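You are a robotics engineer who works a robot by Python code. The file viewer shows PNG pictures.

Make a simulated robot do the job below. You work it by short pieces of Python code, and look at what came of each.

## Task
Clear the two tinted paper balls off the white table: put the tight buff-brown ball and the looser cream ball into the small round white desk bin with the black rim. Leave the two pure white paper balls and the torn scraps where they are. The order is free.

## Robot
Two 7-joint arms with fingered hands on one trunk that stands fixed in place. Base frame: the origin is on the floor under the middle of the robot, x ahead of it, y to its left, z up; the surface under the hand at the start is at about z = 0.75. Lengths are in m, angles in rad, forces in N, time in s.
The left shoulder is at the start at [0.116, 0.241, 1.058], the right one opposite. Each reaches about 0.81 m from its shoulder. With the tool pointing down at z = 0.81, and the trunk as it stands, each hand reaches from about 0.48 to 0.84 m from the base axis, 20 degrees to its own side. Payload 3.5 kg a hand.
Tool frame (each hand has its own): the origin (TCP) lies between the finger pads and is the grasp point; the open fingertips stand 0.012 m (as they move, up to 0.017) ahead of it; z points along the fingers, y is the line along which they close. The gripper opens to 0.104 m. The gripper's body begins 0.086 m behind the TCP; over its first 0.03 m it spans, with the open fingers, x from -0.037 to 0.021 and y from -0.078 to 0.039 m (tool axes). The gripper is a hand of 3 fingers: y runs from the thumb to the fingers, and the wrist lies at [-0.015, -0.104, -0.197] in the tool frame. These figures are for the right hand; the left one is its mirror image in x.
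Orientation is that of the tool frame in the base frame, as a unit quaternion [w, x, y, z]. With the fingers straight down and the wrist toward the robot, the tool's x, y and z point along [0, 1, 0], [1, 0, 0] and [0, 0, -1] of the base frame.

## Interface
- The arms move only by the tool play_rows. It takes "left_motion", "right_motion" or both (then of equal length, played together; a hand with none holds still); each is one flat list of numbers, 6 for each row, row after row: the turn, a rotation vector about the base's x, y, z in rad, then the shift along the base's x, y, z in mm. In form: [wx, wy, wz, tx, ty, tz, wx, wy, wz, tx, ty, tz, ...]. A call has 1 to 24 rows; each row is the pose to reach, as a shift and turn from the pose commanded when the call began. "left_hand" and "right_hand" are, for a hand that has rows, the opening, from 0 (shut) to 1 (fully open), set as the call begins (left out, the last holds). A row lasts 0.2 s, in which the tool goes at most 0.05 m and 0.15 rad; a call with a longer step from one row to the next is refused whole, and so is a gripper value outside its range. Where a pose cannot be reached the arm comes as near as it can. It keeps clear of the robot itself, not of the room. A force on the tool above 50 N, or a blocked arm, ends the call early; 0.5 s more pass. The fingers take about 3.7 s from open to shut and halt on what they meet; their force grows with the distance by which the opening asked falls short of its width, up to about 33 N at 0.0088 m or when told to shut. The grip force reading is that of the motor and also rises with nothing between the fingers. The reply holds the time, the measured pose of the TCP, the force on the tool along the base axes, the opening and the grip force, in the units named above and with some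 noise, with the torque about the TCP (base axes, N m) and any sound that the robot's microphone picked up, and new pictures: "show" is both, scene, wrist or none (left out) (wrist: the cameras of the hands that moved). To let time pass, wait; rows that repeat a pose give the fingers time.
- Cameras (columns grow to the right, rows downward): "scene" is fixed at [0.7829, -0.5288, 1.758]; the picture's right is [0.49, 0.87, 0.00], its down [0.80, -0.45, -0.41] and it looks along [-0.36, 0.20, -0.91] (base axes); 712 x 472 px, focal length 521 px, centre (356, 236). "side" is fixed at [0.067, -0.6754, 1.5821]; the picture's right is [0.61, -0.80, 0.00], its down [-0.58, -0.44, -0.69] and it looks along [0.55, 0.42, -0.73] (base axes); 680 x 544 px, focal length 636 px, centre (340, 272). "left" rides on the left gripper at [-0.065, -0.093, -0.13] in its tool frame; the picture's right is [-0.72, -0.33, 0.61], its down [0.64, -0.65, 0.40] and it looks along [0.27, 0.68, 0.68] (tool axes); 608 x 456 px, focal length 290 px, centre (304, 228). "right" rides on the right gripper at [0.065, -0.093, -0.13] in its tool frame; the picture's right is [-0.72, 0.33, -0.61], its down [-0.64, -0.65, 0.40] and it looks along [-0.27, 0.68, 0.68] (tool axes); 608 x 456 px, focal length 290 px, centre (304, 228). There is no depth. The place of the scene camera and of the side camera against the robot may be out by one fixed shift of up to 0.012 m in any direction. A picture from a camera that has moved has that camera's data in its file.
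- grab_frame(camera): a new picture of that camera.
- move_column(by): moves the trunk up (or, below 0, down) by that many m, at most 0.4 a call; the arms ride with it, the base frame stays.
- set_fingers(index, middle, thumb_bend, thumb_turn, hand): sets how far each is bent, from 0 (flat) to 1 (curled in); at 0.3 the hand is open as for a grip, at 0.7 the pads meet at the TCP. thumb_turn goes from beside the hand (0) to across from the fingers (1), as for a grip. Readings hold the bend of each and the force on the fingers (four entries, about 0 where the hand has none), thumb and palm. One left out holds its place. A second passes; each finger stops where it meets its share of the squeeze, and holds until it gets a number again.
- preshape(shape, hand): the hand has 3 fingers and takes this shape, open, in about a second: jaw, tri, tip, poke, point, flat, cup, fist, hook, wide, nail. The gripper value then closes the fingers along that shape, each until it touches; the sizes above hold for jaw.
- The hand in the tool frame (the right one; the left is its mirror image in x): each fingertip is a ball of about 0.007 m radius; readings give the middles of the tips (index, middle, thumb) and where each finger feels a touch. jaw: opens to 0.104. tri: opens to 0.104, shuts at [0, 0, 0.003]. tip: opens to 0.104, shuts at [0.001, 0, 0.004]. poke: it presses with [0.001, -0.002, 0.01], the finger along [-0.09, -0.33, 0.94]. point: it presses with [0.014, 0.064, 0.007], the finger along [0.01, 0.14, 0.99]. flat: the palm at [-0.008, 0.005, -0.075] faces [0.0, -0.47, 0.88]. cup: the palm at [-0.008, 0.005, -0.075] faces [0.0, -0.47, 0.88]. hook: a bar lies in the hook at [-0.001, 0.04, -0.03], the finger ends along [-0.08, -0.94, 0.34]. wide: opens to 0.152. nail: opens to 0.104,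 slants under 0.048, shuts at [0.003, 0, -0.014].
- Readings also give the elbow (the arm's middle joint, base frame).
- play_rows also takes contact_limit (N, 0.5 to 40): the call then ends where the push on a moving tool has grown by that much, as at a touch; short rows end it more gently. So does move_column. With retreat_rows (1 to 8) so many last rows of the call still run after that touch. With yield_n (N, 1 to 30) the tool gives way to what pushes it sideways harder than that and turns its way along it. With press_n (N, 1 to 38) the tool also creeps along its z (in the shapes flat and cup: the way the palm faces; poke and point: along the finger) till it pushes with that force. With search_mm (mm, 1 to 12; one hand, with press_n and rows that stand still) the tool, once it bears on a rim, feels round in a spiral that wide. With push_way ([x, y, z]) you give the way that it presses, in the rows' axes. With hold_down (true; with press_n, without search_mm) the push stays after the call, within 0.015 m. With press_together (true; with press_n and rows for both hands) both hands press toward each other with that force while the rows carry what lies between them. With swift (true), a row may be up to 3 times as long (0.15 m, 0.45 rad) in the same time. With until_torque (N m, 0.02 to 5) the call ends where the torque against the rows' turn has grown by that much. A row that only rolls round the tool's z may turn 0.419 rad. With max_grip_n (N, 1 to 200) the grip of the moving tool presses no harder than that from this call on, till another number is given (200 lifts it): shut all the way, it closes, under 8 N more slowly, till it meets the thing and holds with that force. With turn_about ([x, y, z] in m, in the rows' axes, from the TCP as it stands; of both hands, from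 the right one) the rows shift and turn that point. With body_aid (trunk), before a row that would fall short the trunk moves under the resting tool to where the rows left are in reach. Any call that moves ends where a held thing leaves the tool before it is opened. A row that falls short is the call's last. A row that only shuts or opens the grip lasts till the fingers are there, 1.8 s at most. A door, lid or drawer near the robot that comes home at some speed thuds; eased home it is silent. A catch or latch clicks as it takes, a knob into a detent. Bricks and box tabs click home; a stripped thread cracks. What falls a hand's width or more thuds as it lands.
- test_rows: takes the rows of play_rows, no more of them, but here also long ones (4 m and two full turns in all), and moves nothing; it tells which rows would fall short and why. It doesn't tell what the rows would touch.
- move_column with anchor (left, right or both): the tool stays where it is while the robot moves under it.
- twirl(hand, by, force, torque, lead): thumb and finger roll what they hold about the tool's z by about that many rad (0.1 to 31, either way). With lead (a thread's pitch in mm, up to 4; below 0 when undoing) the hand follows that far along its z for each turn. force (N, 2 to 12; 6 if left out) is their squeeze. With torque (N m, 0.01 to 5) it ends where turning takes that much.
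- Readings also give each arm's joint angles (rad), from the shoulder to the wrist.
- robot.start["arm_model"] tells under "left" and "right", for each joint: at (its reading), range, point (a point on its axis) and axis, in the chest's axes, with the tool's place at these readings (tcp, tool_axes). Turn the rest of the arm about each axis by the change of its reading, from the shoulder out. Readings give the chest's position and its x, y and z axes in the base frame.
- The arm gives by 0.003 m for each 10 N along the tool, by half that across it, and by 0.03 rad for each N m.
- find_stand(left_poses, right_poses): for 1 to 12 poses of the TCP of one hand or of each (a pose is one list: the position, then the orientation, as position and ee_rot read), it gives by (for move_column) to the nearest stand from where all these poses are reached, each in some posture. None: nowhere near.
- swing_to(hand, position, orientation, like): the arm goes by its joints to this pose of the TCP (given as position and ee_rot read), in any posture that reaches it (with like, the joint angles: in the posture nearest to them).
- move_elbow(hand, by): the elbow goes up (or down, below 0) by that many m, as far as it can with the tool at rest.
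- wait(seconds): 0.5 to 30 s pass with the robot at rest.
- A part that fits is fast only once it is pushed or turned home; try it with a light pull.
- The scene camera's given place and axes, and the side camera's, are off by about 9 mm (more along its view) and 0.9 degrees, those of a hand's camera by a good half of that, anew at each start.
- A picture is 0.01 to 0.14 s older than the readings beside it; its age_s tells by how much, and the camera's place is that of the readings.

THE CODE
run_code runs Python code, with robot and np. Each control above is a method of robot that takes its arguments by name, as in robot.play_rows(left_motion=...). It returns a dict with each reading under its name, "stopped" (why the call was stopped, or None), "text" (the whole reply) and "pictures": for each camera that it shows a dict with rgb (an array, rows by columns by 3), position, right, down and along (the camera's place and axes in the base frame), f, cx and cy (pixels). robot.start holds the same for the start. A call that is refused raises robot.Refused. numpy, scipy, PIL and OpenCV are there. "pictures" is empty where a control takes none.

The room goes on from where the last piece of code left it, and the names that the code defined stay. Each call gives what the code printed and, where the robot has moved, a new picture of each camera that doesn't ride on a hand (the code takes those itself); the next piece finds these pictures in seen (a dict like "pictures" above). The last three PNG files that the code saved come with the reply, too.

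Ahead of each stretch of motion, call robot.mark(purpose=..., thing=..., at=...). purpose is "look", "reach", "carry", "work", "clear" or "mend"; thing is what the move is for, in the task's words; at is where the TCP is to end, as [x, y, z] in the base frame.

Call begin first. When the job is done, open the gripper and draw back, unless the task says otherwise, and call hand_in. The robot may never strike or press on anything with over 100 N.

Request:
begin()

```text
The code runs in /workdir/runs/start0.
t: 0.0
left_position: [0.4051, -0.0606, 1.1166]
left_ee_rot: [0.001, 0.707, 0.707, 0.0]
left_contact_force: [0.5, -0.2, 0.4]
left_torque: [0.03, 0.0, -0.03]
left_width: 0.1039
left_gripper_force: 0.1
left_shape: jaw
left_bend: [0.3, 0.3, 0.3, 0.97]
left_finger forces: [0.1, 0.0, 0.0, 0.0, 0.0, 0.1]
left_fingertips: [[-0.0063, 0.058, 0.003], [0.0108, 0.0594, 0.0039], [-0.0002, -0.0583, 0.0023]]
left_joint angles: [2.372, -0.019, -1.143, 1.703, 1.503, -2.011, 1.681]
left_elbow: [0.3704, 0.2097, 1.2213]
right_position: [0.3451, -0.4795, 1.0511]
right_ee_rot: [0.001, 0.707, 0.707, 0.0]
right_contact_force: [-0.7, -0.7, -0.6]
right_torque: [0.0, 0.02, 0.03]
right_width: 0.1036
right_gripper_force: 0.2
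right_shape: jaw
right_bend: [0.3, 0.3, 0.3, 0.97]
right_finger forces: [0.1, 0.1, 0.0, 0.1, 0.0, 0.0]
right_fingertips: [[0.0061, 0.0581, 0.0038], [-0.0114, 0.0584, 0.0033], [0.0007, -0.0592, 0.0012]]
right_joint angles: [0.045, 1.302, 1.295, 2.093, 1.62, -2.004, 0.288]
right_elbow: [0.1115, -0.5409, 1.0038]
trunk travel left (down, up): [-0.157, 0.597]
chest position: [0.0971, 0.0014, 1.0638]
chest axes: [[0.963, 0.0, -0.2694], [0.0, 1.0, 0.0], [0.2694, 0.0, 0.963]]
at 0 s; pictures: scene, side
```

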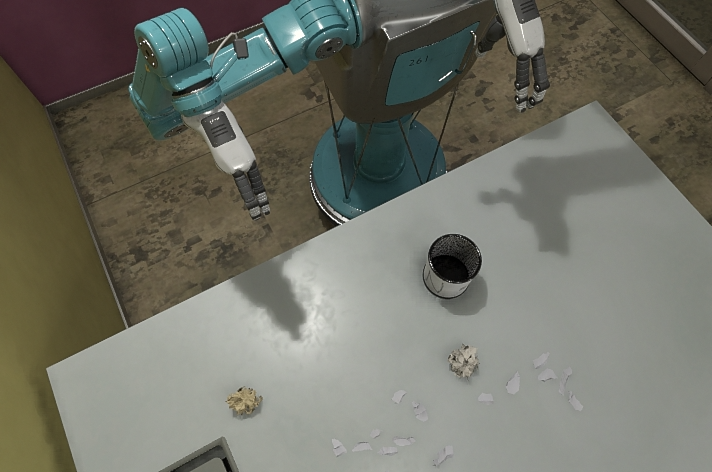

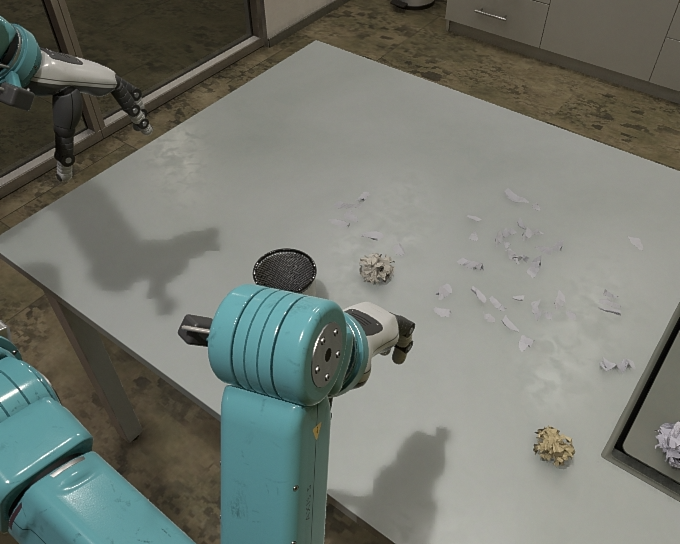

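```python
from PIL import Image
import json
print(robot.start.keys())
P=robot.start['pictures']
for k,v in P.items():
    print(k,{a:b for a,b in v.items() if a!='rgb'})
print(robot.start['arm_model'])
def up(im,box,s,name):
    i=Image.fromarray(im).crop(box); i=i.resize((i.width*s,i.height*s),Image.BICUBIC); i.save(name)
up(P['scene']['rgb'],(200,200,600,472),3,'a.png')
up(P['side']['rgb'],(220,180,680,520),3,'b.png')
L=robot.grab_frame(camera='left'); R=robot.grab_frame(camera='right')
print(L.keys())
```

```text
dict_keys(['stopped', 'text', 't', 'left_position', 'left_ee_rot', 'left_contact_force', 'left_torque', 'left_width', 'left_gripper_force', 'left_shape', 'left_bend', 'left_finger forces', 'left_fingertips', 'left_joint angles', 'left_elbow', 'right_position', 'right_ee_rot', 'right_contact_force', 'right_torque', 'right_width', 'right_gripper_force', 'right_shape', 'right_bend', 'right_finger forces', 'right_fingertips', 'right_joint angles', 'right_elbow', 'trunk travel left (down, up)', 'chest position', 'chest axes', 'pictures', 'arm_model'])
scene {'position': array([ 0.7829, -0.5288,  1.758 ]), 'right': array([0.4889, 0.8723, 0.    ]), 'down': array([ 0.796 , -0.4462, -0.409 ]), 'along': array([-0.3568,  0.2   , -0.9125]), 'f': 520.9, 'cx': 356.0, 'cy': 236.0, 'age_s': 0.093}
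right {'position': array([ 0.2525, -0.4134,  1.1816]), 'right': array([ 0.3264, -0.7179,  0.6149]), 'down': array([-0.6533, -0.6415, -0.4021]), 'along': array([ 0.6831, -0.2706, -0.6784]), 'f': 290.5, 'cx': 304.0, 'cy': 228.0, 'age_s': 0.042}
left {'position': array([ 0.3121, -0.125 ,  1.2461]), 'right': array([-0.3252, -0.7179, -0.6155]), 'down': array([-0.652 ,  0.6417, -0.404 ]), 'along': array([ 0.685 ,  0.2699, -0.6767]), 'f': 290.5, 'cx': 304.0, 'cy': 228.0, 'age_s': 0.039}
side {'position': array([ 0.067 , -0.6754,  1.5821]), 'right': array([ 0.6063, -0.7953,  0.    ]), 'down': array([-0.5778, -0.4405, -0.6871]), 'along': array([ 0.5464,  0.4166, -0.7265]), 'f': 636.1, 'cx': 340.0, 'cy': 272.0, 'age_s': 0.091}
{'left': {'at': [2.37208, -0.01902, -1.14354, 1.70309, 1.50238, -2.0101, 1.68093], 'range': [[-1.15192, 2.96706], [-0.40143, 2.56563], [-2.56563, 2.56563], [0.03491, 2.51327], [-2.86234, 2.86234], [-2.00713, 2.00713], [-3.00197, 3.00197]], 'point': [[0.02, 0.1735, 0.0], [0.02, 0.2405, 0.0], [0.0829, 0.2388, 0.065], [0.2209, 0.2087, 0.2245], [0.204, 0.1245, 0.2619], [0.1286, -0.0458, 0.2958], [0.1723, -0.0458, 0.2624]], 'axis': [[0.0, -1.0, 0.0], [-0.7183, 0.0, 0.6958], [-0.6956, 0.0189, -0.7181], [0.6483, -0.4142, -0.6389], [0.3986, 0.8995, -0.1788], [-0.6029, 0.1102, -0.7902], [-0.795, 0.0001, 0.6066]], 'slides': [False, False, False, False, False, False, False], 'tcp': [0.2824, -0.0609, 0.134], 'tool_axes': [[0.0002, 1.0, 0.0002], [0.9629, -0.0003, 0.2698], [0.2698, 0.0001, -0.9629]]}, 'right': {'at': [0.04503, 1.30202, 1.29416, 2.0923, 1.61932, -2.00434, 0.28815], 'range': [[-1.15192, 2.96706], [-0.40143, 2.56563], [-2.56563, 2.56563], [0.03491, 2.51327], [-2.86234, 2.86234], [-2.00713, 2.00713], [-3.00197, 3.00197]], 'point': [[0.02, -0.1735, 0.0], [0.02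, -0.2405, 0.0], [0.0211, -0.3278, -0.024], [0.0302, -0.5386, -0.053], [0.0512, -0.5433, 0.0381], [0.088, -0.4943, 0.2172], [0.1317, -0.4943, 0.1838]], 'axis': [[0.0, -1.0, 0.0], [-0.999, 0.0, -0.045], [0.012, -0.9641, -0.2653], [-0.9729, -0.0725, 0.2197], [0.1944, 0.2588, 0.9462], [0.1725, -0.9586, 0.2267], [0.7947, -0.0006, -0.607]], 'slides': [False, False, False, False, False, False, False], 'tcp': [0.2417, -0.4793, 0.0554], 'tool_axes': [[0.0001, 1.0, -0.0009], [0.963, 0.0001, 0.2694], [0.2694, -0.0009, -0.963]]}}
dict_keys(['stopped', 'text', 'taken', 'pictures'])
at 0 s; pictures: a.png, b.png
```

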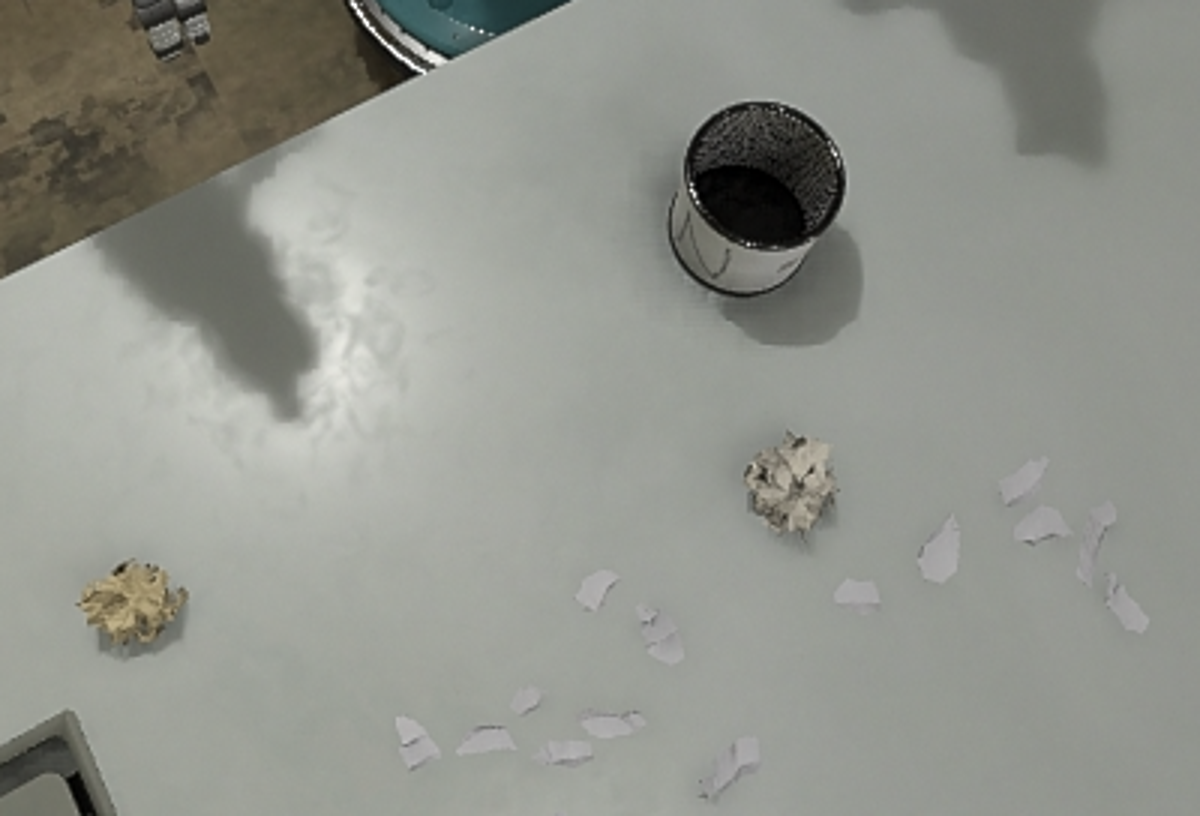

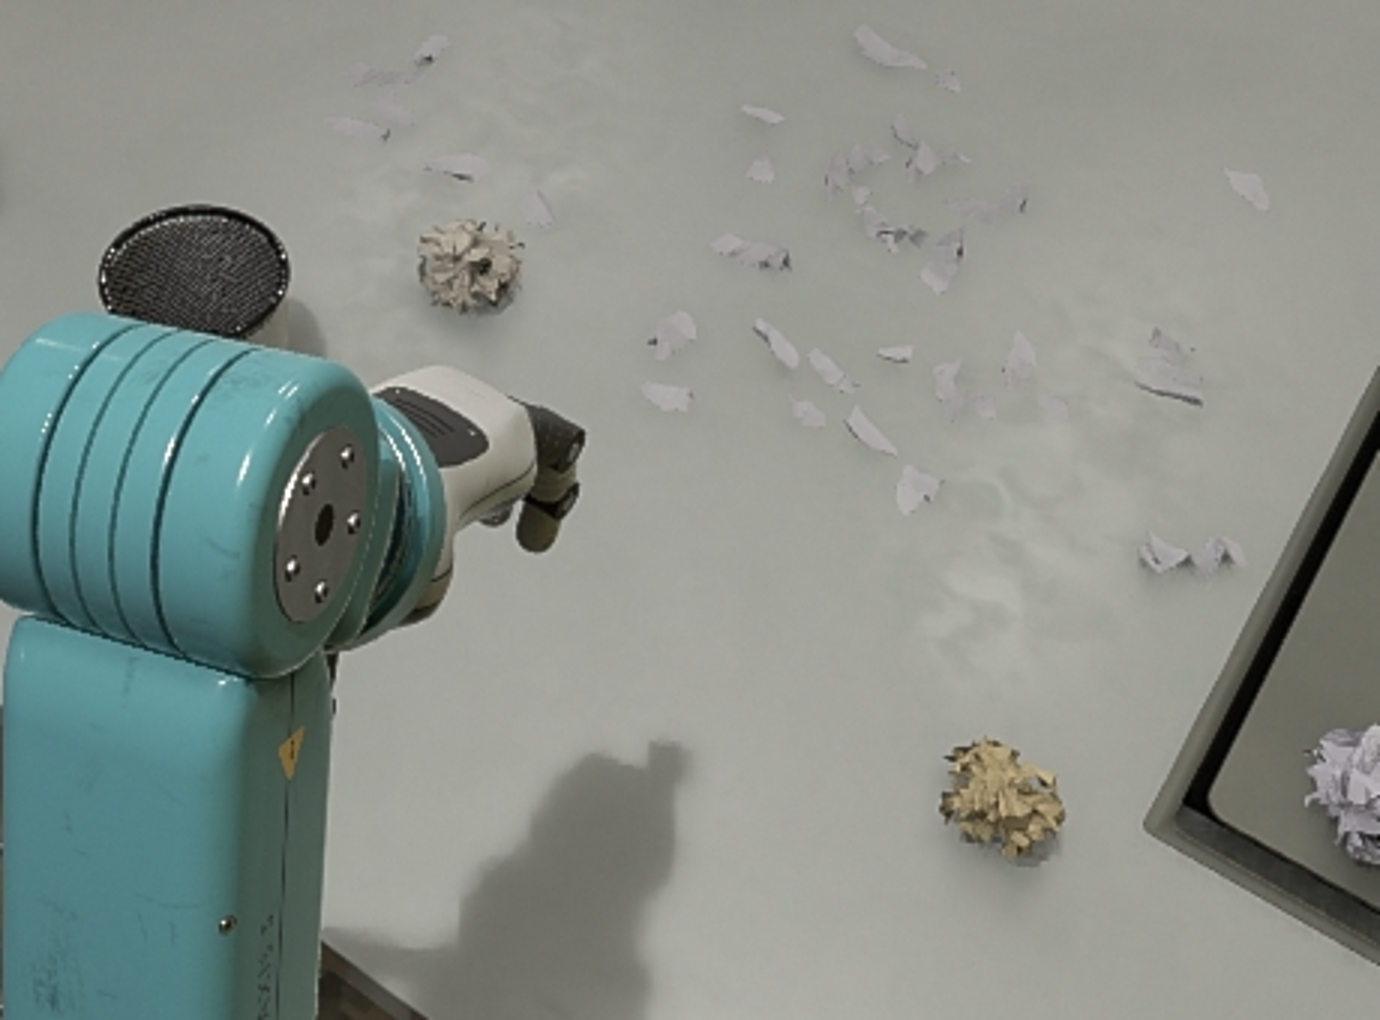

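```python
l=L['pictures']['left']; r=R['pictures']['right']
up(l['rgb'],(0,0,608,456),2,'a.png')
up(r['rgb'],(0,0,608,456),2,'b.png')
def ray(c,u,v):
    d=np.array(c['along'])+np.array(c['right'])*(u-c['cx'])/c['f']+np.array(c['down'])*(v-c['cy'])/c['f']
    return np.array(c['position']),d/np.linalg.norm(d)
def tri(obs):
    A=np.zeros((3,3));b=np.zeros(3)
    rs=[ray(*o) for o in obs]
    for p,d in rs:
        M=np.eye(3)-np.outer(d,d);A+=M;b+=M@p
    x=np.linalg.solve(A,b)
    return x,[np.linalg.norm(np.cross(x-p,d)).round(4) for p,d in rs]
def onz(c,u,v,z):
    p,d=ray(c,u,v);return p+d*(z-p[2])/d[2]
def proj(c,x):
    d=np.array(x)-c['position'];z=d@c['along']
    return np.array([c['cx']+c['f']*(d@c['right'])/z,c['cy']+c['f']*(d@c['down'])/z])
S=P['scene'];D=P['side']
print('buff',tri([(S,200+132/3,200+602/3),(D,220+1002/3,180+798/3)]))
print('cream',tri([(S,200+791/3,200+484/3),(D,220+470/3,180+264/3)]))
print('rim',tri([(S,200+765/3,200+175/3),(D,220+195/3,180+272/3)]))
print('corner',tri([(S,597,101),(D,-1,235)]), onz(S,597,101,.75),onz(S,47,368,.75))
```

```text
buff (array([ 0.585774  , -0.64990349,  0.78101528]), [np.float64(0.0005), np.float64(0.0005)])
cream (array([ 0.71983877, -0.26126363,  0.77629112]), [np.float64(0.0025), np.float64(0.0025)])
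rim (array([ 0.56042919, -0.19248607,  0.85963676]), [np.float64(0.0014), np.float64(0.0014)])
corner (array([0.36931381, 0.35412398, 0.7681518 ]), [np.float64(0.0002), np.float64(0.0002)]) [0.36182519 0.37011172 0.75      ] [ 0.34136216 -0.95587202  0.75      ]
at 0 s; pictures: a.png, b.png
```

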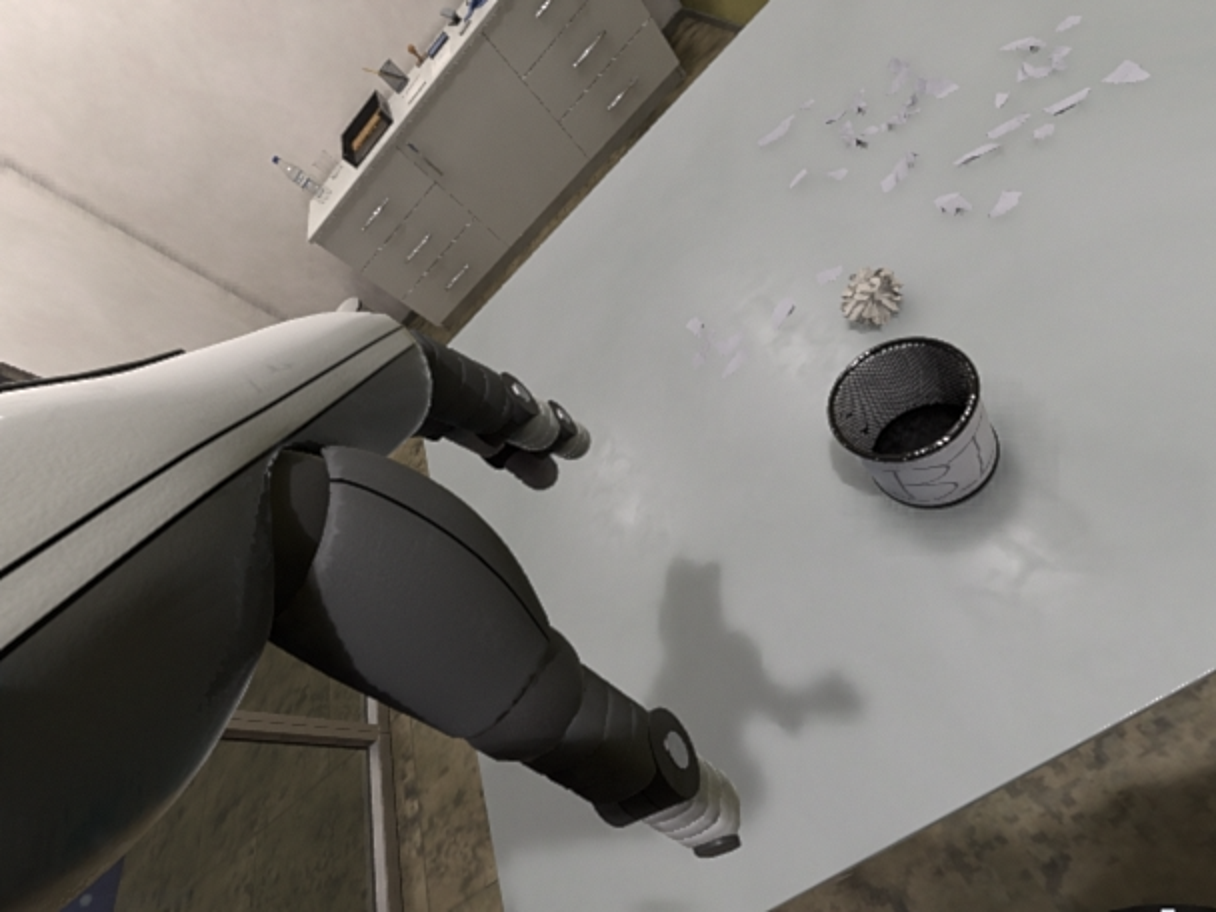

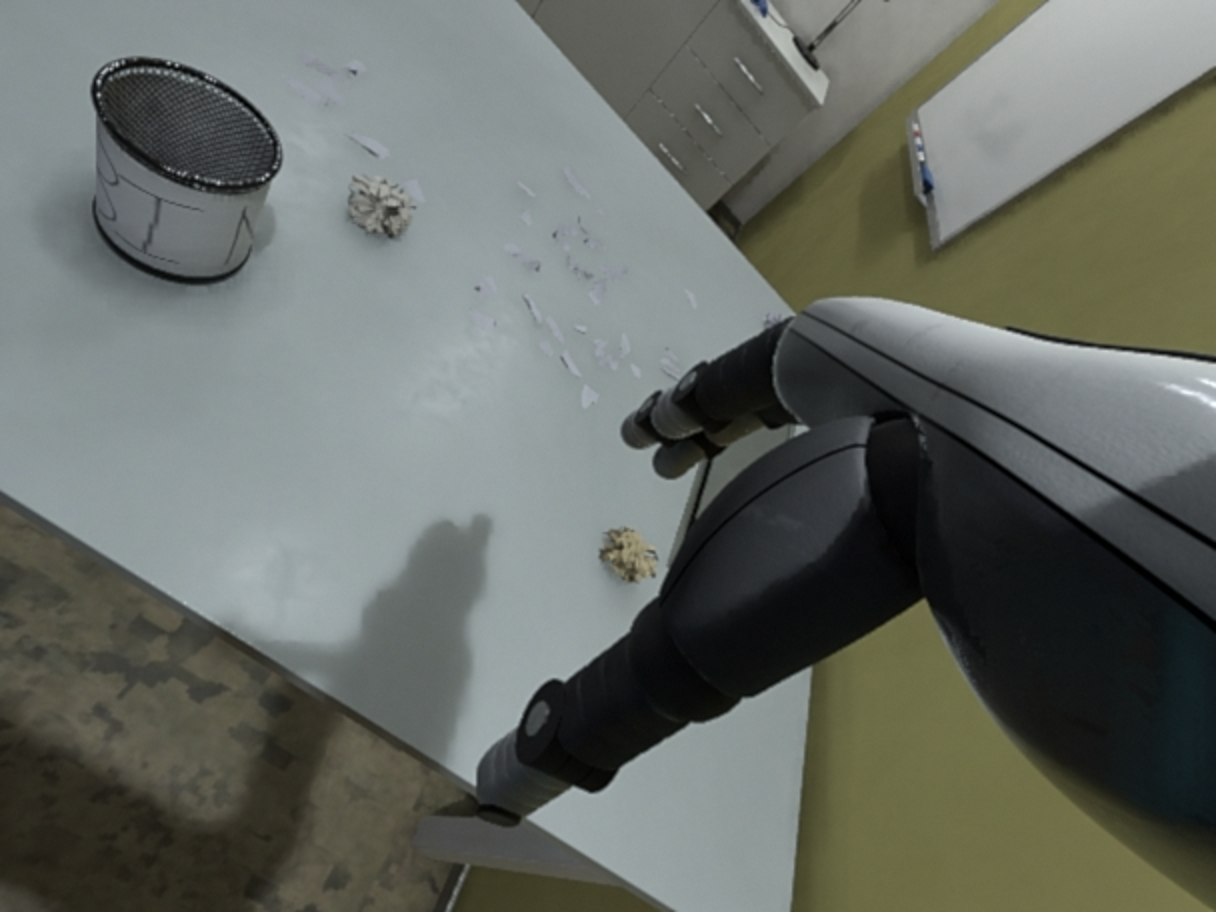

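```python
buff,e=tri([(S,200+132/3,200+602/3),(D,220+1002/3,180+798/3),(r,314,277.5)]);print(buff,e)
cream,e=tri([(S,200+791/3,200+484/3),(D,220+470/3,180+264/3),(l,436,148.5),(r,190.5,103)]);print(cream,e)
print(tri([(l,436,148.5),(r,190.5,103)]))
rim,e=tri([(S,200+765/3,200+175/3),(D,220+195/3,180+272/3),(l,452,200),(r,93.5,62.5)]);print(rim,e)
print(tri([(l,452,200),(r,93.5,62.5)]))
def size(c,x,px): return px*((x-c['position'])@c['along'])/c['f']
print('buff',size(S,buff,108/3),size(S,buff,85/3),size(D,buff,122/3))
print('cream',size(S,cream,92/3),size(S,cream,100/3),size(D,cream,105/3),size(D,cream,92/3))
print('rim',size(S,rim,160/3),size(D,rim,190/3),size(l,rim,76))
# scraps for table height
print(tri([(S,200+415/3,200+745/3),(D,220+916/3,180+488/3),(l,1126/2,72/2),(r,589/2,396/2)]))
print(tri([(S,200+597/3,200+590/3),(D,220+668/3,180+396/3),(l,1006/2,203/2),(r,483/2,320/2)]))
print(tri([(S,200+940/3,200+553/3),(D,220+458/3,180+166/3),(l,784/2,311/2),(r,370/2,146/2)]))
print('tray',tri([(S,200+70/3,200+710/3),(D,220+1145/3,180+826/3)]))
import cv2
def crop(c,x,h=40,s=6):
    u,v=proj(c,x).round().astype(int)
    i=Image.fromarray(c['rgb']).crop((u-h,v-h,u+h,v+h)).resize((2*h*s,2*h*s),Image.BICUBIC)
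    return np.array(i)
Image.fromarray(np.vstack([np.hstack([crop(c,buff) for c in (S,D,r)]),np.hstack([crop(c,cream) for c in (S,D,r)])])).save('a.png')
```

```text
[ 0.58653192 -0.64830793  0.77102531] [np.float64(0.0036), np.float64(0.0052), np.float64(0.0055)]
[ 0.72015122 -0.25696465  0.76744483] [np.float64(0.0042), np.float64(0.0054), np.float64(0.0023), np.float64(0.0034)]
(array([ 0.71485116, -0.25550253,  0.76981642]), [np.float64(0.0002), np.float64(0.0002)])
[ 0.55757375 -0.18915177  0.85246923] [np.float64(0.0024), np.float64(0.0064), np.float64(0.0042), np.float64(0.0041)]
(array([ 0.55062374, -0.18959969,  0.85600509]), [np.float64(0.0002), np.float64(0.0002)])
buff 0.0654328469763903 0.051498074009196065 0.056541086864765666
cream 0.05773254215873385 0.06275276321601506 0.061793293831601405 0.05414269554768884
rim 0.09978861047458891 0.09963448127983925 0.10914826981020465
(array([ 0.73955139, -0.53554712,  0.75291558]), [np.float64(0.0045), np.float64(0.0061), np.float64(0.002), np.float64(0.0045)])
(array([ 0.71545447, -0.39543068,  0.75146673]), [np.float64(0.0034), np.float64(0.006), np.float64(0.0026), np.float64(0.0034)])
(array([ 0.7998261 , -0.19444521,  0.7503425 ]), [np.float64(0.0047), np.float64(0.0057), np.float64(0.0007), np.float64(0.0048)])
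tray (array([ 0.62126217, -0.70841019,  0.76776745]), [np.float64(0.0), np.float64(0.0)])
at 0 s; pictures: a.png
```

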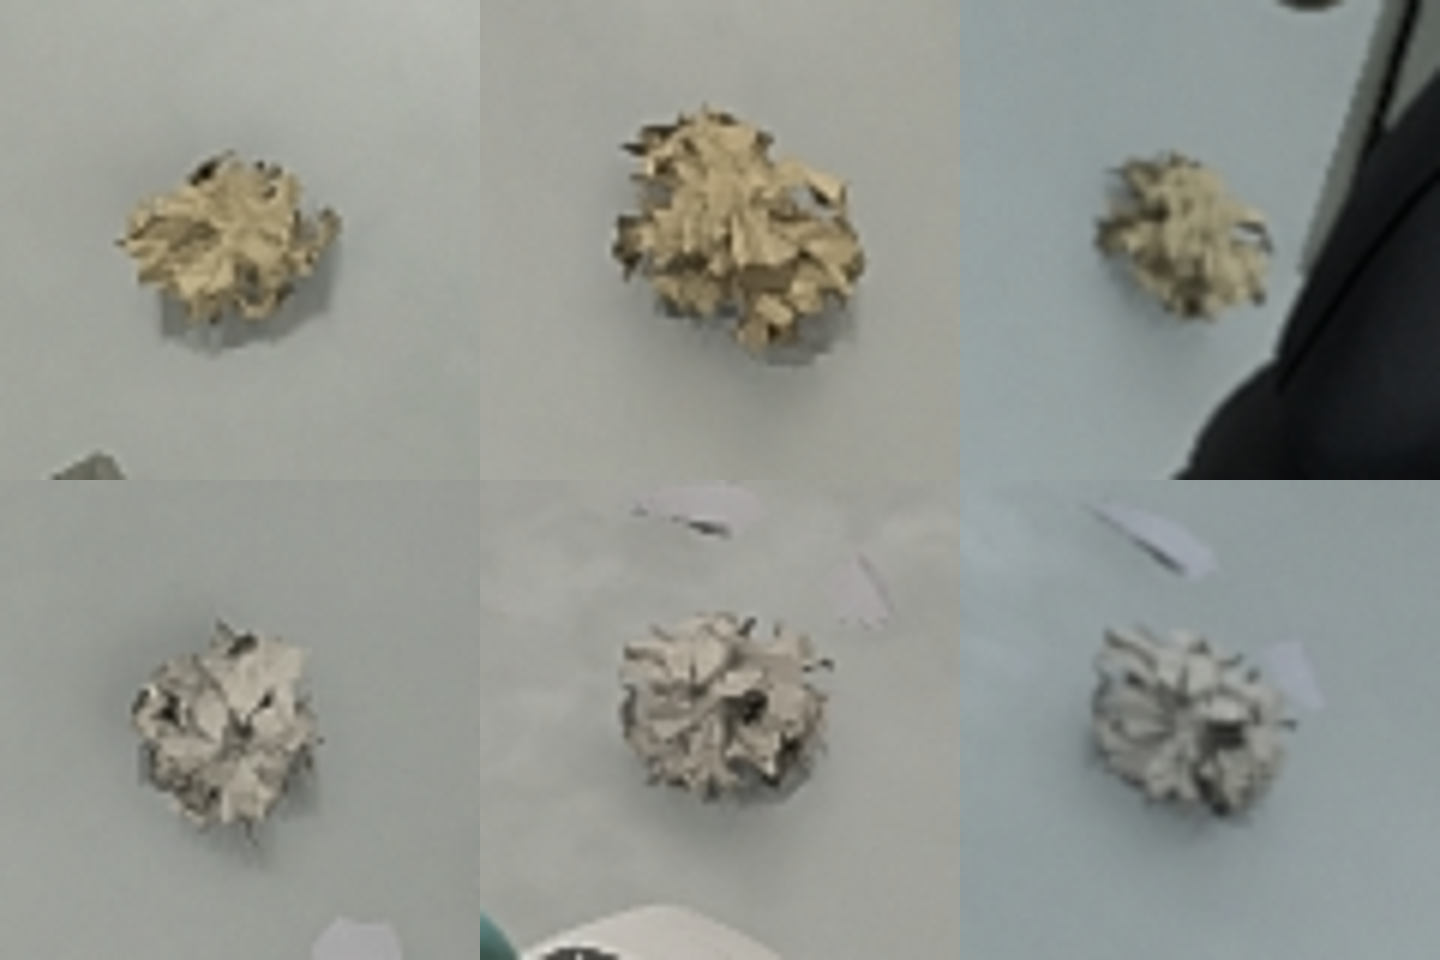

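```python
from scipy.spatial.transform import Rotation as Rot
from scipy.interpolate import CubicSpline
R0=Rot.from_matrix(np.array([[0,1,0],[1,0,0],[0,0,-1.]]).T)
def ori(yaw,pitch=0): return Rot.from_euler('z',yaw,degrees=True)*Rot.from_euler('y',pitch,degrees=True)*R0
def q(Rr): x=Rr.as_quat(); return [x[3],x[0],x[1],x[2]]
def rq(a): return Rot.from_quat([a[1],a[2],a[3],a[0]])
cmd={'p':np.array(robot.start['right_position']),'R':rq(robot.start['right_ee_rot'])}
def bez(pts,n=400):
    t=np.linspace(0,1,n)[:,None]; a=[np.array(p,float)*np.ones_like(t) for p in pts]
    while len(a)>1: a=[(1-t)*a[i]+t*a[i+1] for i in range(len(a)-1)]
    return a[0]
def plan(ctrl,Rg,n,frm=None):
    frm=frm or cmd
    c=bez([frm['p']]+list(ctrl)); s=np.r_[0,np.cumsum(np.linalg.norm(np.diff(c,axis=0),axis=1))]
    t=np.arange(1,n+1)/n; u=0.35*t+0.65*(3*t**2-2*t**3)
    ps=np.array([np.interp(u*s[-1],s,c[:,k]) for k in range(3)]).T
    rv=(Rg*frm['R'].inv()).as_rotvec()
    rows=np.hstack([u[:,None]*rv,(ps-frm['p'])*1000])
    st=np.linalg.norm(np.diff(np.vstack([frm['p'],ps]),axis=0),axis=1).max()
    return rows,ps,st
def brief(o):
    for k in ['stopped','t','right_position','right_ee_rot','right_contact_force','right_width','right_gripper_force','right_finger forces','right_fingertips','right_joint angles','right_elbow','left_position','chest position']: print(k,o.get(k))
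def go(ctrl,Rg,n,**kw):
    rows,ps,st=plan(ctrl,Rg,n); assert st<0.05,st
    o=robot.play_rows(right_motion=[float(x) for x in rows.ravel()],**kw)
    if o['stopped']: cmd['p']=np.array(o['right_position']);cmd['R']=rq(o['right_ee_rot'])
    else: cmd['p']=ps[-1];cmd['R']=Rg
    print(o['text']); return o
print('tray',onz(D,220+1145/3,180+826/3,.767),onz(D,680,180+366/3,.767),onz(D,680,180+965/3,.767))
for name,p in [('buff',[.585,-.648,.768]),('cream',[.717,-.256,.768]),('bin',[.553,-.19,.86]),('binhi',[.553,-.19,.93])]:
    for y in (-30,-15,0,15,30):
        print(name,y,robot.find_stand(right_poses=[p+[float(x) for x in q(ori(y))]])['text'])
rows,ps,st=plan([[.48,-.58,1.03],[.57,-.64,.95],[.583,-.648,.85]],ori(-15),12);print(st)
print(robot.test_rows(right_motion=[float(x) for x in rows.ravel()])['text'])
```

```text
tray [ 0.62179323 -0.70847354  0.767     ] [ 0.97265932 -0.70683583  0.767     ] [ 0.62054856 -0.81552205  0.767     ]
buff -30 by: -0.1
buff -15 by: -0.1
buff 0 by: -0.1
buff 15 by: None
buff 30 by: None
cream -30 by: -0.1
cream -15 by: -0.1
cream 0 by: -0.1
cream 15 by: -0.1
cream 30 by: -0.1
bin -30 by: 0.0
bin -15 by: 0.0
bin 0 by: 0.0
bin 15 by: 0.0
bin 30 by: 0.0
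binhi -30 by: 0.0
binhi -15 by: 0.0
binhi 0 by: 0.0
binhi 15 by: 0.0
binhi 30 by: 0.0
0.041545077750679824
every row is in reach
right fingertips at the last pose, as now bent (base frame): [[0.64, -0.657, 0.847], [0.637, -0.674, 0.846], [0.526, -0.633, 0.848]]
at 0 s; pictures: scene, side
```

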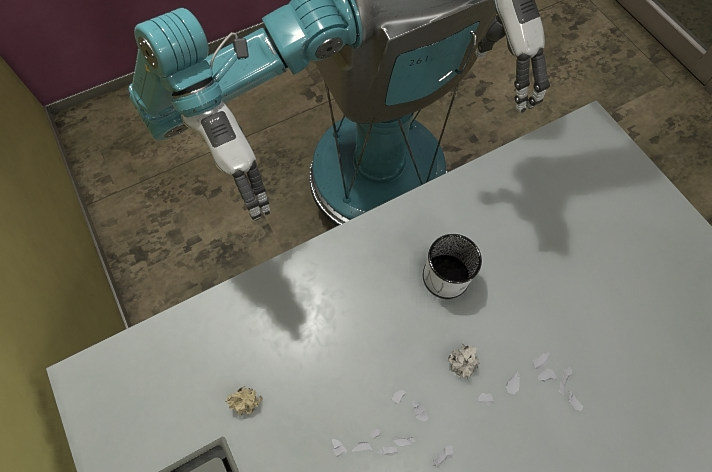

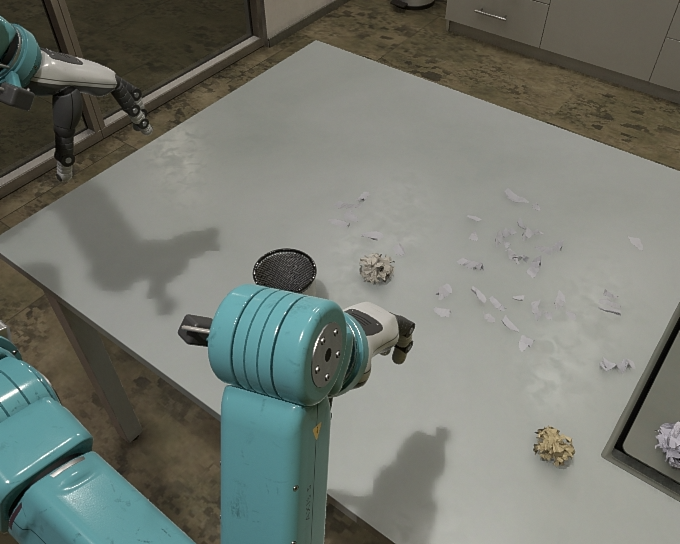

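```python
def test(poses):
    rows=[]
    for p,Rg in poses: rows+=list((Rg*cmd['R'].inv()).as_rotvec())+list((np.array(p)-cmd['p'])*1000)
    return robot.test_rows(right_motion=[float(x) for x in rows])['text']
for y,pi in [(-15,0),(-25,0),(-15,-8),(-15,8)]:
    print(y,pi,test([([.583,-.648,.85],ori(y,pi)),([.585,-.648,.765],ori(y,pi)),([.575,-.6,.88],ori(y,pi)),([.553,-.25,.93],ori(0)),([.553,-.19,.86],ori(0)),([.56,-.2,.93],ori(0)),([.717,-.256,.87],ori(0,pi)),([.717,-.256,.765],ori(0,pi))]))
```

```text
-15 0 every row is in reach
right fingertips at the last pose, as now bent (base frame): [[0.775, -0.25, 0.762], [0.776, -0.267, 0.761], [0.658, -0.256, 0.763]]
-25 0 every row is in reach
right fingertips at the last pose, as now bent (base frame): [[0.775, -0.25, 0.762], [0.776, -0.267, 0.761], [0.658, -0.256, 0.763]]
-15 -8 every row is in reach
right fingertips at the last pose, as now bent (base frame): [[0.774, -0.25, 0.77], [0.776, -0.267, 0.769], [0.658, -0.256, 0.755]]
-15 8 right hand would fall short: row 8 (row 8: joint 1, 2 at its end (1 is at the shoulder); short by 0.081 m and 0.0 rad; another posture of the arm reaches the last pose; with body_aid the robot looks for a place from which the rows are in reach)
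right fingertips at the last pose, as now bent (base frame): [[0.774, -0.25, 0.754], [0.774, -0.267, 0.753], [0.658, -0.256, 0.772]]
at 0 s; pictures: scene, side
```

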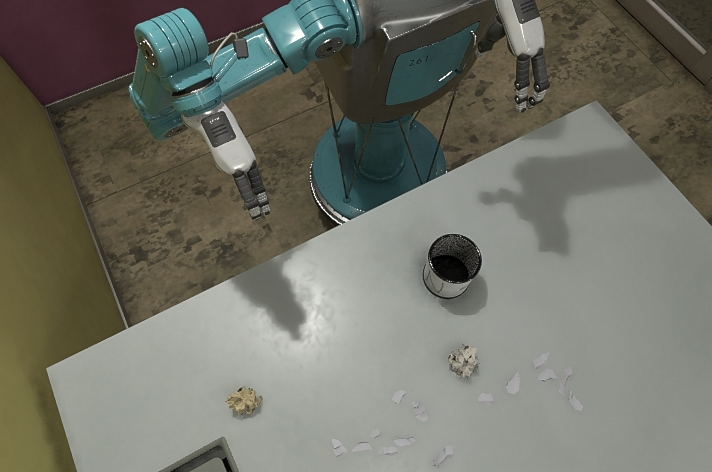

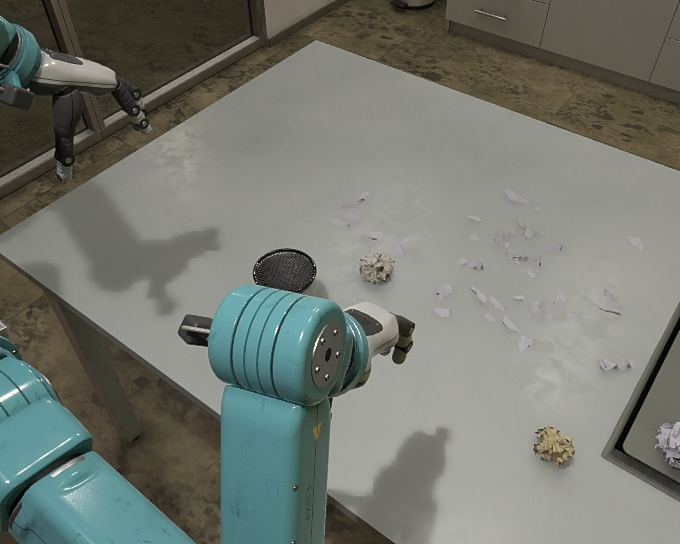

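```python
robot.mark(purpose='reach',thing='tight buff-brown paper ball',at=[.585,-.648,.768])
o=go([[.48,-.58,1.03],[.58,-.645,.95],[.584,-.648,.84]],ori(-15),12,right_hand=0.87,show='wrist')
r1=robot.grab_frame(camera='right')['pictures']['right']
def ann(c,pts,s=2,box=None,name='a.png'):
    im=cv2.resize(c['rgb'],None,fx=s,fy=s,interpolation=cv2.INTER_CUBIC).copy()
    for x in pts:
        u,v=proj(c,x)*s; cv2.drawMarker(im,(int(u),int(v)),(255,0,0),cv2.MARKER_CROSS,10,1)
    i=Image.fromarray(im)
    if box: i=i.crop([b*s for b in box])
    i.save(name)
def tips(o): return [np.array(o['right_position'])+rq(o['right_ee_rot']).apply(t) for t in o['right_fingertips']]
ann(r1,[buff]+tips(o))
```

```text
t: 3.0
left_position: [0.4051, -0.0605, 1.1167]
left_ee_rot: [0.001, 0.707, 0.707, 0.0]
left_contact_force: [0.6, -1.4, 0.4]
left_torque: [0.01, -0.02, 0.0]
left_width: 0.1039
left_gripper_force: 0.1
left_shape: jaw
left_bend: [0.3, 0.3, 0.3, 0.97]
left_finger forces: [0.0, 0.1, 0.1, 0.0, 0.0, 0.0]
left_fingertips: [[-0.0063, 0.058, 0.003], [0.0108, 0.0594, 0.0039], [-0.0002, -0.0583, 0.0023]]
left_joint angles: [2.372, -0.019, -1.143, 1.703, 1.503, -2.011, 1.681]
left_elbow: [0.3704, 0.2097, 1.2213]
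right_position: [0.5835, -0.6472, 0.8414]
right_ee_rot: [0.001, 0.792, 0.61, 0.001]
right_contact_force: [-0.9, 0.3, -0.3]
right_torque: [-0.02, 0.03, -0.01]
right_width: 0.0897
right_gripper_force: 0.1
right_shape: jaw
right_bend: [0.35, 0.35, 0.36, 0.98]
right_finger forces: [0.0, 0.0, 0.0, 0.0, 0.0, 0.0]
right_fingertips: [[0.0056, 0.052, 0.0037], [-0.0112, 0.0518, 0.0033], [0.0001, -0.0524, 0.0027]]
right_joint angles: [-0.799, 1.913, 0.695, 1.002, 2.012, -0.684, -0.129]
right_elbow: [0.2308, -0.5179, 1.0946]
right joints allow a turn about the tool's z of: [1.571, -0.349]
trunk travel left (down, up): [-0.157, 0.597]
chest position: [0.097, 0.0014, 1.0638]
chest axes: [[0.963, 0.0, -0.2694], [0.0, 1.0, 0.0], [0.2694, 0.0, 0.963]]
at 3 s; pictures: scene, side, a.png
```

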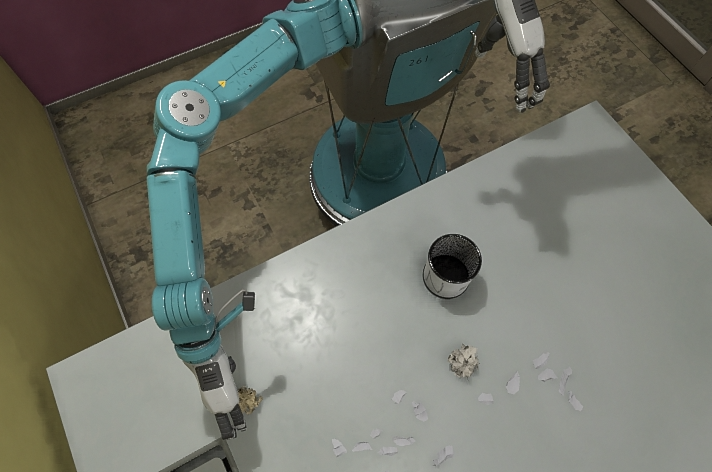

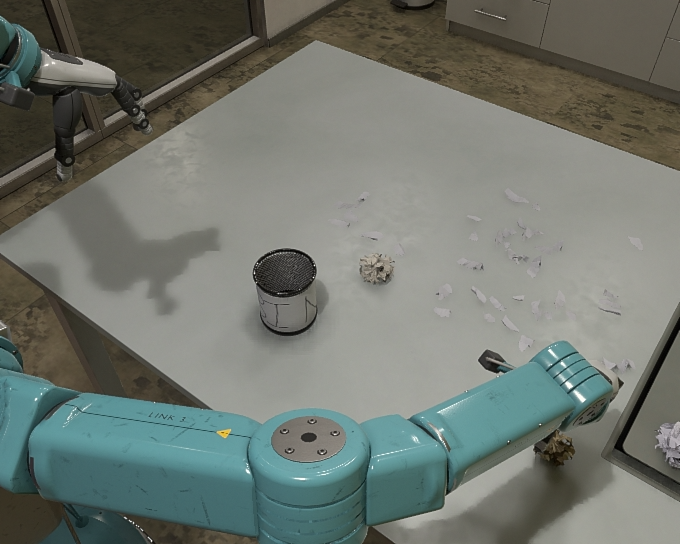

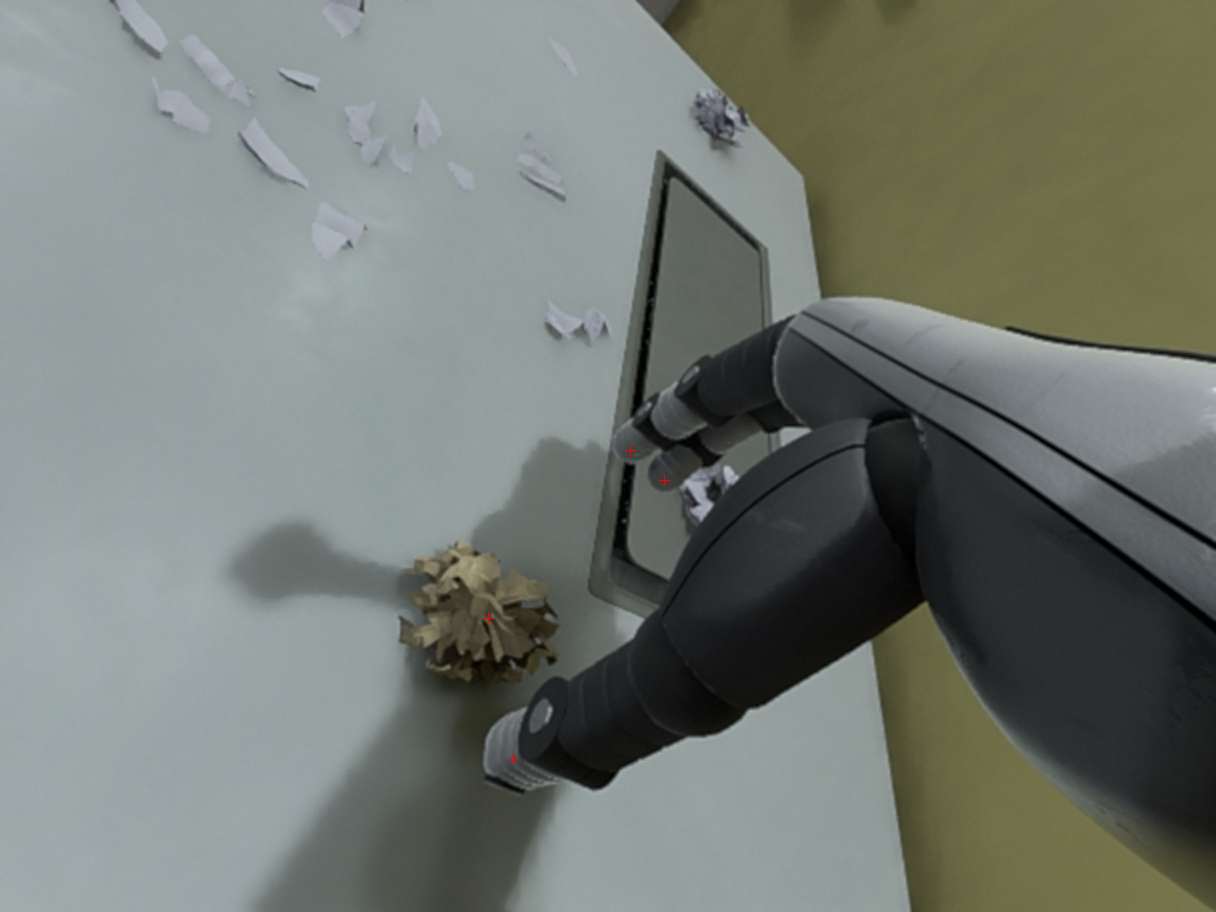

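```python
from scipy.optimize import least_squares
o1=o; S1=seen['scene'];D1=seen['side']
sc=lambda u,v:('S',S,200+u/3,200+v/3)
sd=lambda u,v:('D',D,220+u/3,180+v/3)
h=lambda k,c,u,v:(k,c,u/2,v/2)
LM={'buff':[sc(130,602),sd(1002,798),h('r',r,628,555),h('r',r1,480,615)],
'cream':[sc(791,484),sd(470,264),h('l',l,872,297),h('r',r,381,206)],
'rim':[sc(765,175),sd(195,276),h('l',l,904,400),h('r',r,190,125)],
's1':[sc(415,745),sd(916,488),h('l',l,1126,72),h('r',r,589,396),h('r',r1,335,229)],
's2':[sc(597,590),sd(668,396),h('l',l,1006,203),h('r',r,483,320)],
's3':[sc(940,553),sd(458,166),h('l',l,784,311),h('r',r,370,146)],
's4':[sc(526,700),sd(808,413),h('l',l,1044,131),h('r',r,546,347),h('r',r1,184,110)],
's5':[sc(488,740),sd(870,432),h('l',l,1067,102),h('r',r,570,364),h('r',r1,271,154)],
's6':[sd(1248,189),h('r',r,691,298),h('r',r1,563,56)],
'tray':[sc(70,710),sd(1145,826),h('r',r1,590,590)]}
KN=[(tips(o1)[0],h('r',r1,631,442)),(tips(o1)[1],h('r',r1,667,472)),(tips(robot.start)[0],h('r',r,638,431)),(tips(robot.start)[1],h('r',r,671,461))]
def adj(c,d):
    M=np.array([c['right'],c['down'],c['along']]).T
    M2=M@Rot.from_rotvec(d[3:]).as_matrix()
    return dict(c,position=c['position']+M@d[:3],right=M2[:,0],down=M2[:,1],along=M2[:,2])
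def ba():
    ks=list(LM);cs='SDlr'
    x0=np.r_[np.zeros(24),np.concatenate([tri([o[1:] for o in LM[k]])[0] for k in ks])]
    def f(x):
        d={c:x[6*i:6*i+6] for i,c in enumerate(cs)};res=[]
        for c in cs: res+=list(d[c]/(np.array([.007,.007,.01,.009,.009,.009])*(1 if c in 'SD' else .5)))
        for i,k in enumerate(ks):
            for c,cam,u,v in LM[k]: res+=list((proj(adj(cam,d[c]),x[24+3*i:27+3*i])-[u,v])/(1 if k[0]=='s' else 1.5))
        for X,(c,cam,u,v) in KN: res+=list((proj(adj(cam,d[c]),X)-[u,v])/1.2)
        return np.array(res)
    s=least_squares(f,x0); print('cost',s.cost)
    global CAL,X
    CAL={c:s.x[6*i:6*i+6] for i,c in enumerate(cs)};X={k:s.x[24+3*i:27+3*i] for i,k in enumerate(ks)}
    for k in CAL: print(k,CAL[k].round(4))
    for k in X: print(k,X[k].round(4))
ba()
def circ(c,rad,n=16): return [np.array(c)+rad*np.array([np.cos(a),np.sin(a),0]) for a in np.linspace(0,2*np.pi,n,endpoint=False)]
pts=circ(X['rim'],.05)+circ([*X['rim'][:2],.75],.048)
ann(adj(D1,CAL['D']),pts,6,(230,230,340,350),'a.png');ann(adj(S1,CAL['S']),pts,6,(400,210,510,320),'b.png')
```

```text
cost 5.599204711974867
S [ 0.0013  0.0004  0.0036 -0.0002  0.0009 -0.0098]
D [-0.0018  0.0031  0.0071 -0.0039 -0.0016  0.0039]
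l [-0.0009  0.001   0.0017 -0.0016  0.0004  0.0006]
r [-0.0008  0.0035  0.0015  0.0027  0.0019  0.0004]
buff [ 0.5864 -0.6476  0.7651]
cream [ 0.7197 -0.2551  0.7629]
rim [ 0.5567 -0.1883  0.8478]
s1 [ 0.7394 -0.5336  0.7482]
s2 [ 0.7153 -0.3937  0.7466]
s3 [ 0.7991 -0.1923  0.746 ]
s4 [ 0.7496 -0.4633  0.7494]
s5 [ 0.7586 -0.4954  0.748 ]
s6 [ 1.0769 -0.5943  0.7451]
tray [ 0.6232 -0.706   0.7487]
at 3 s; pictures: a.png, b.png
```

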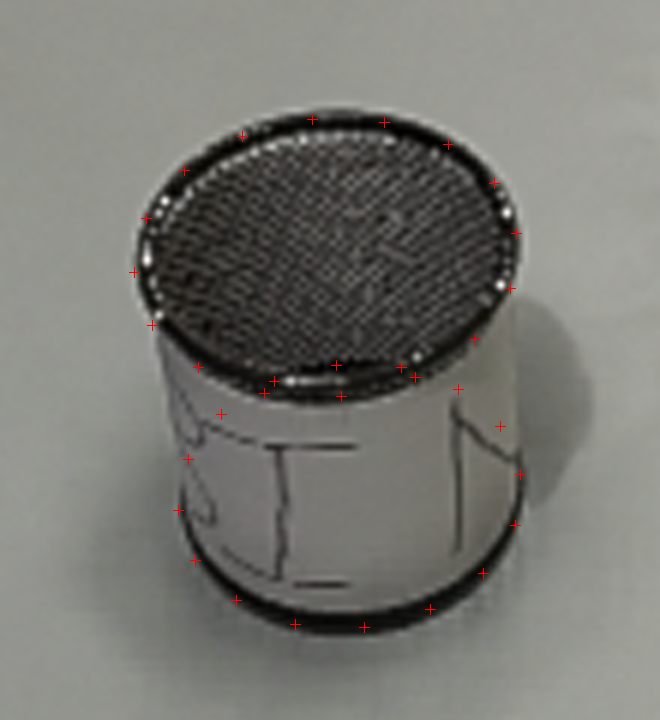

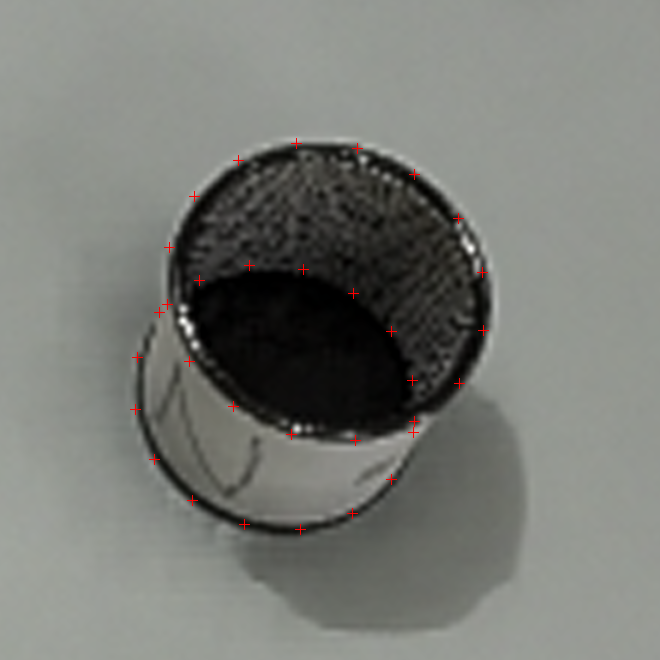

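```python
robot.mark(purpose='reach',thing='tight buff-brown paper ball',at=[.586,-.647,.766])
o=go([[.586,-.647,.766]],ori(-15),5)
if not o['stopped']:
    o=robot.play_rows(right_motion=[0.]*12,right_hand=0.0,max_grip_n=8); print(o['text'])
r2=robot.grab_frame(camera='right')['pictures']['right']
ann(adj(r2,CAL['r']),[X['buff']]+tips(o))
```

```text
t: 4.4
left_position: [0.4051, -0.0605, 1.1166]
left_ee_rot: [0.001, 0.707, 0.707, 0.0]
left_contact_force: [0.3, 0.1, 0.8]
left_torque: [-0.04, -0.02, -0.01]
left_width: 0.1039
left_gripper_force: 0.0
left_shape: jaw
left_bend: [0.3, 0.3, 0.3, 0.97]
left_finger forces: [0.0, 0.0, 0.0, 0.0, 0.0, 0.0]
left_fingertips: [[-0.0063, 0.058, 0.003], [0.0108, 0.0594, 0.0039], [-0.0002, -0.0583, 0.0023]]
left_joint angles: [2.372, -0.019, -1.143, 1.703, 1.503, -2.011, 1.681]
left_elbow: [0.3704, 0.2097, 1.2213]
right_position: [0.5877, -0.6465, 0.7657]
right_ee_rot: [0.001, 0.792, 0.61, 0.001]
right_contact_force: [0.5, 0.4, -1.6]
right_torque: [0.0, 0.01, -0.02]
right_width: 0.0897
right_gripper_force: 0.0
right_shape: jaw
right_bend: [0.35, 0.35, 0.36, 0.98]
right_finger forces: [0.1, 0.1, 0.0, 0.0, 0.1, 0.1]
right_fingertips: [[0.0056, 0.052, 0.0037], [-0.0112, 0.0518, 0.0033], [0.0001, -0.0524, 0.0027]]
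right_joint angles: [-1.093, 1.965, 0.77, 0.918, 2.197, -0.515, -0.248]
right_elbow: [0.2518, -0.5133, 1.0619]
right joints allow a turn about the tool's z of: [0.0, 0.0]
trunk travel left (down, up): [-0.157, 0.597]
chest position: [0.0971, 0.0014, 1.0638]
chest axes: [[0.963, 0.0, -0.2694], [0.0, 1.0, 0.0], [0.2694, 0.0, 0.963]]
t: 7.1
left_position: [0.4051, -0.0605, 1.1165]
left_ee_rot: [0.001, 0.707, 0.707, 0.0]
left_contact_force: [-0.2, 0.7, 1.4]
left_mean force: [0.0, 0.17, -0.04]
left_torque: [0.01, 0.0, 0.01]
left_width: 0.1039
left_gripper_force: 0.0
left_shape: jaw
left_bend: [0.3, 0.3, 0.3, 0.97]
left_finger forces: [0.1, 0.0, 0.0, 0.1, 0.0, 0.1]
left_fingertips: [[-0.0063, 0.058, 0.003], [0.0108, 0.0594, 0.0039], [-0.0002, -0.0583, 0.0023]]
left_joint angles: [2.372, -0.019, -1.143, 1.703, 1.503, -2.011, 1.681]
left_elbow: [0.3704, 0.2097, 1.2213]
right_position: [0.5874, -0.6466, 0.7656]
right_ee_rot: [0.001, 0.792, 0.61, 0.001]
right_contact_force: [0.4, 0.2, 0.6]
right_mean force: [-0.05, 0.0, -0.06]
right_torque: [0.0, -0.01, 0.02]
right_width: 0.0374
right_gripper_force: 7.9
right_shape: jaw
right_bend: [0.56, 0.57, 0.55, 1.0]
right_finger forces: [3.7, 2.3, 0.0, 0.0, 6.2, 0.0]
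right_fingertips: [[0.0062, 0.0245, 0.0037], [-0.0115, 0.0245, 0.0035], [0.0002, -0.0272, 0.0034]]
right_touch: [[0.006, 0.0202, 0.0049], [-0.0102, 0.0189, 0.0048], [0.0014, -0.0217, 0.002]]
right_joint angles: [-1.091, 1.963, 0.77, 0.92, 2.197, -0.515, -0.246]
right_elbow: [0.2518, -0.5133, 1.0619]
right joints allow a turn about the tool's z of: [0.0, 0.0]
trunk travel left (down, up): [-0.157, 0.597]
chest position: [0.0971, 0.0014, 1.0638]
chest axes: [[0.963, 0.0, -0.2695], [0.0, 1.0, 0.0], [0.2695, 0.0, 0.963]]
at 7 s; pictures: scene, side, a.png
```

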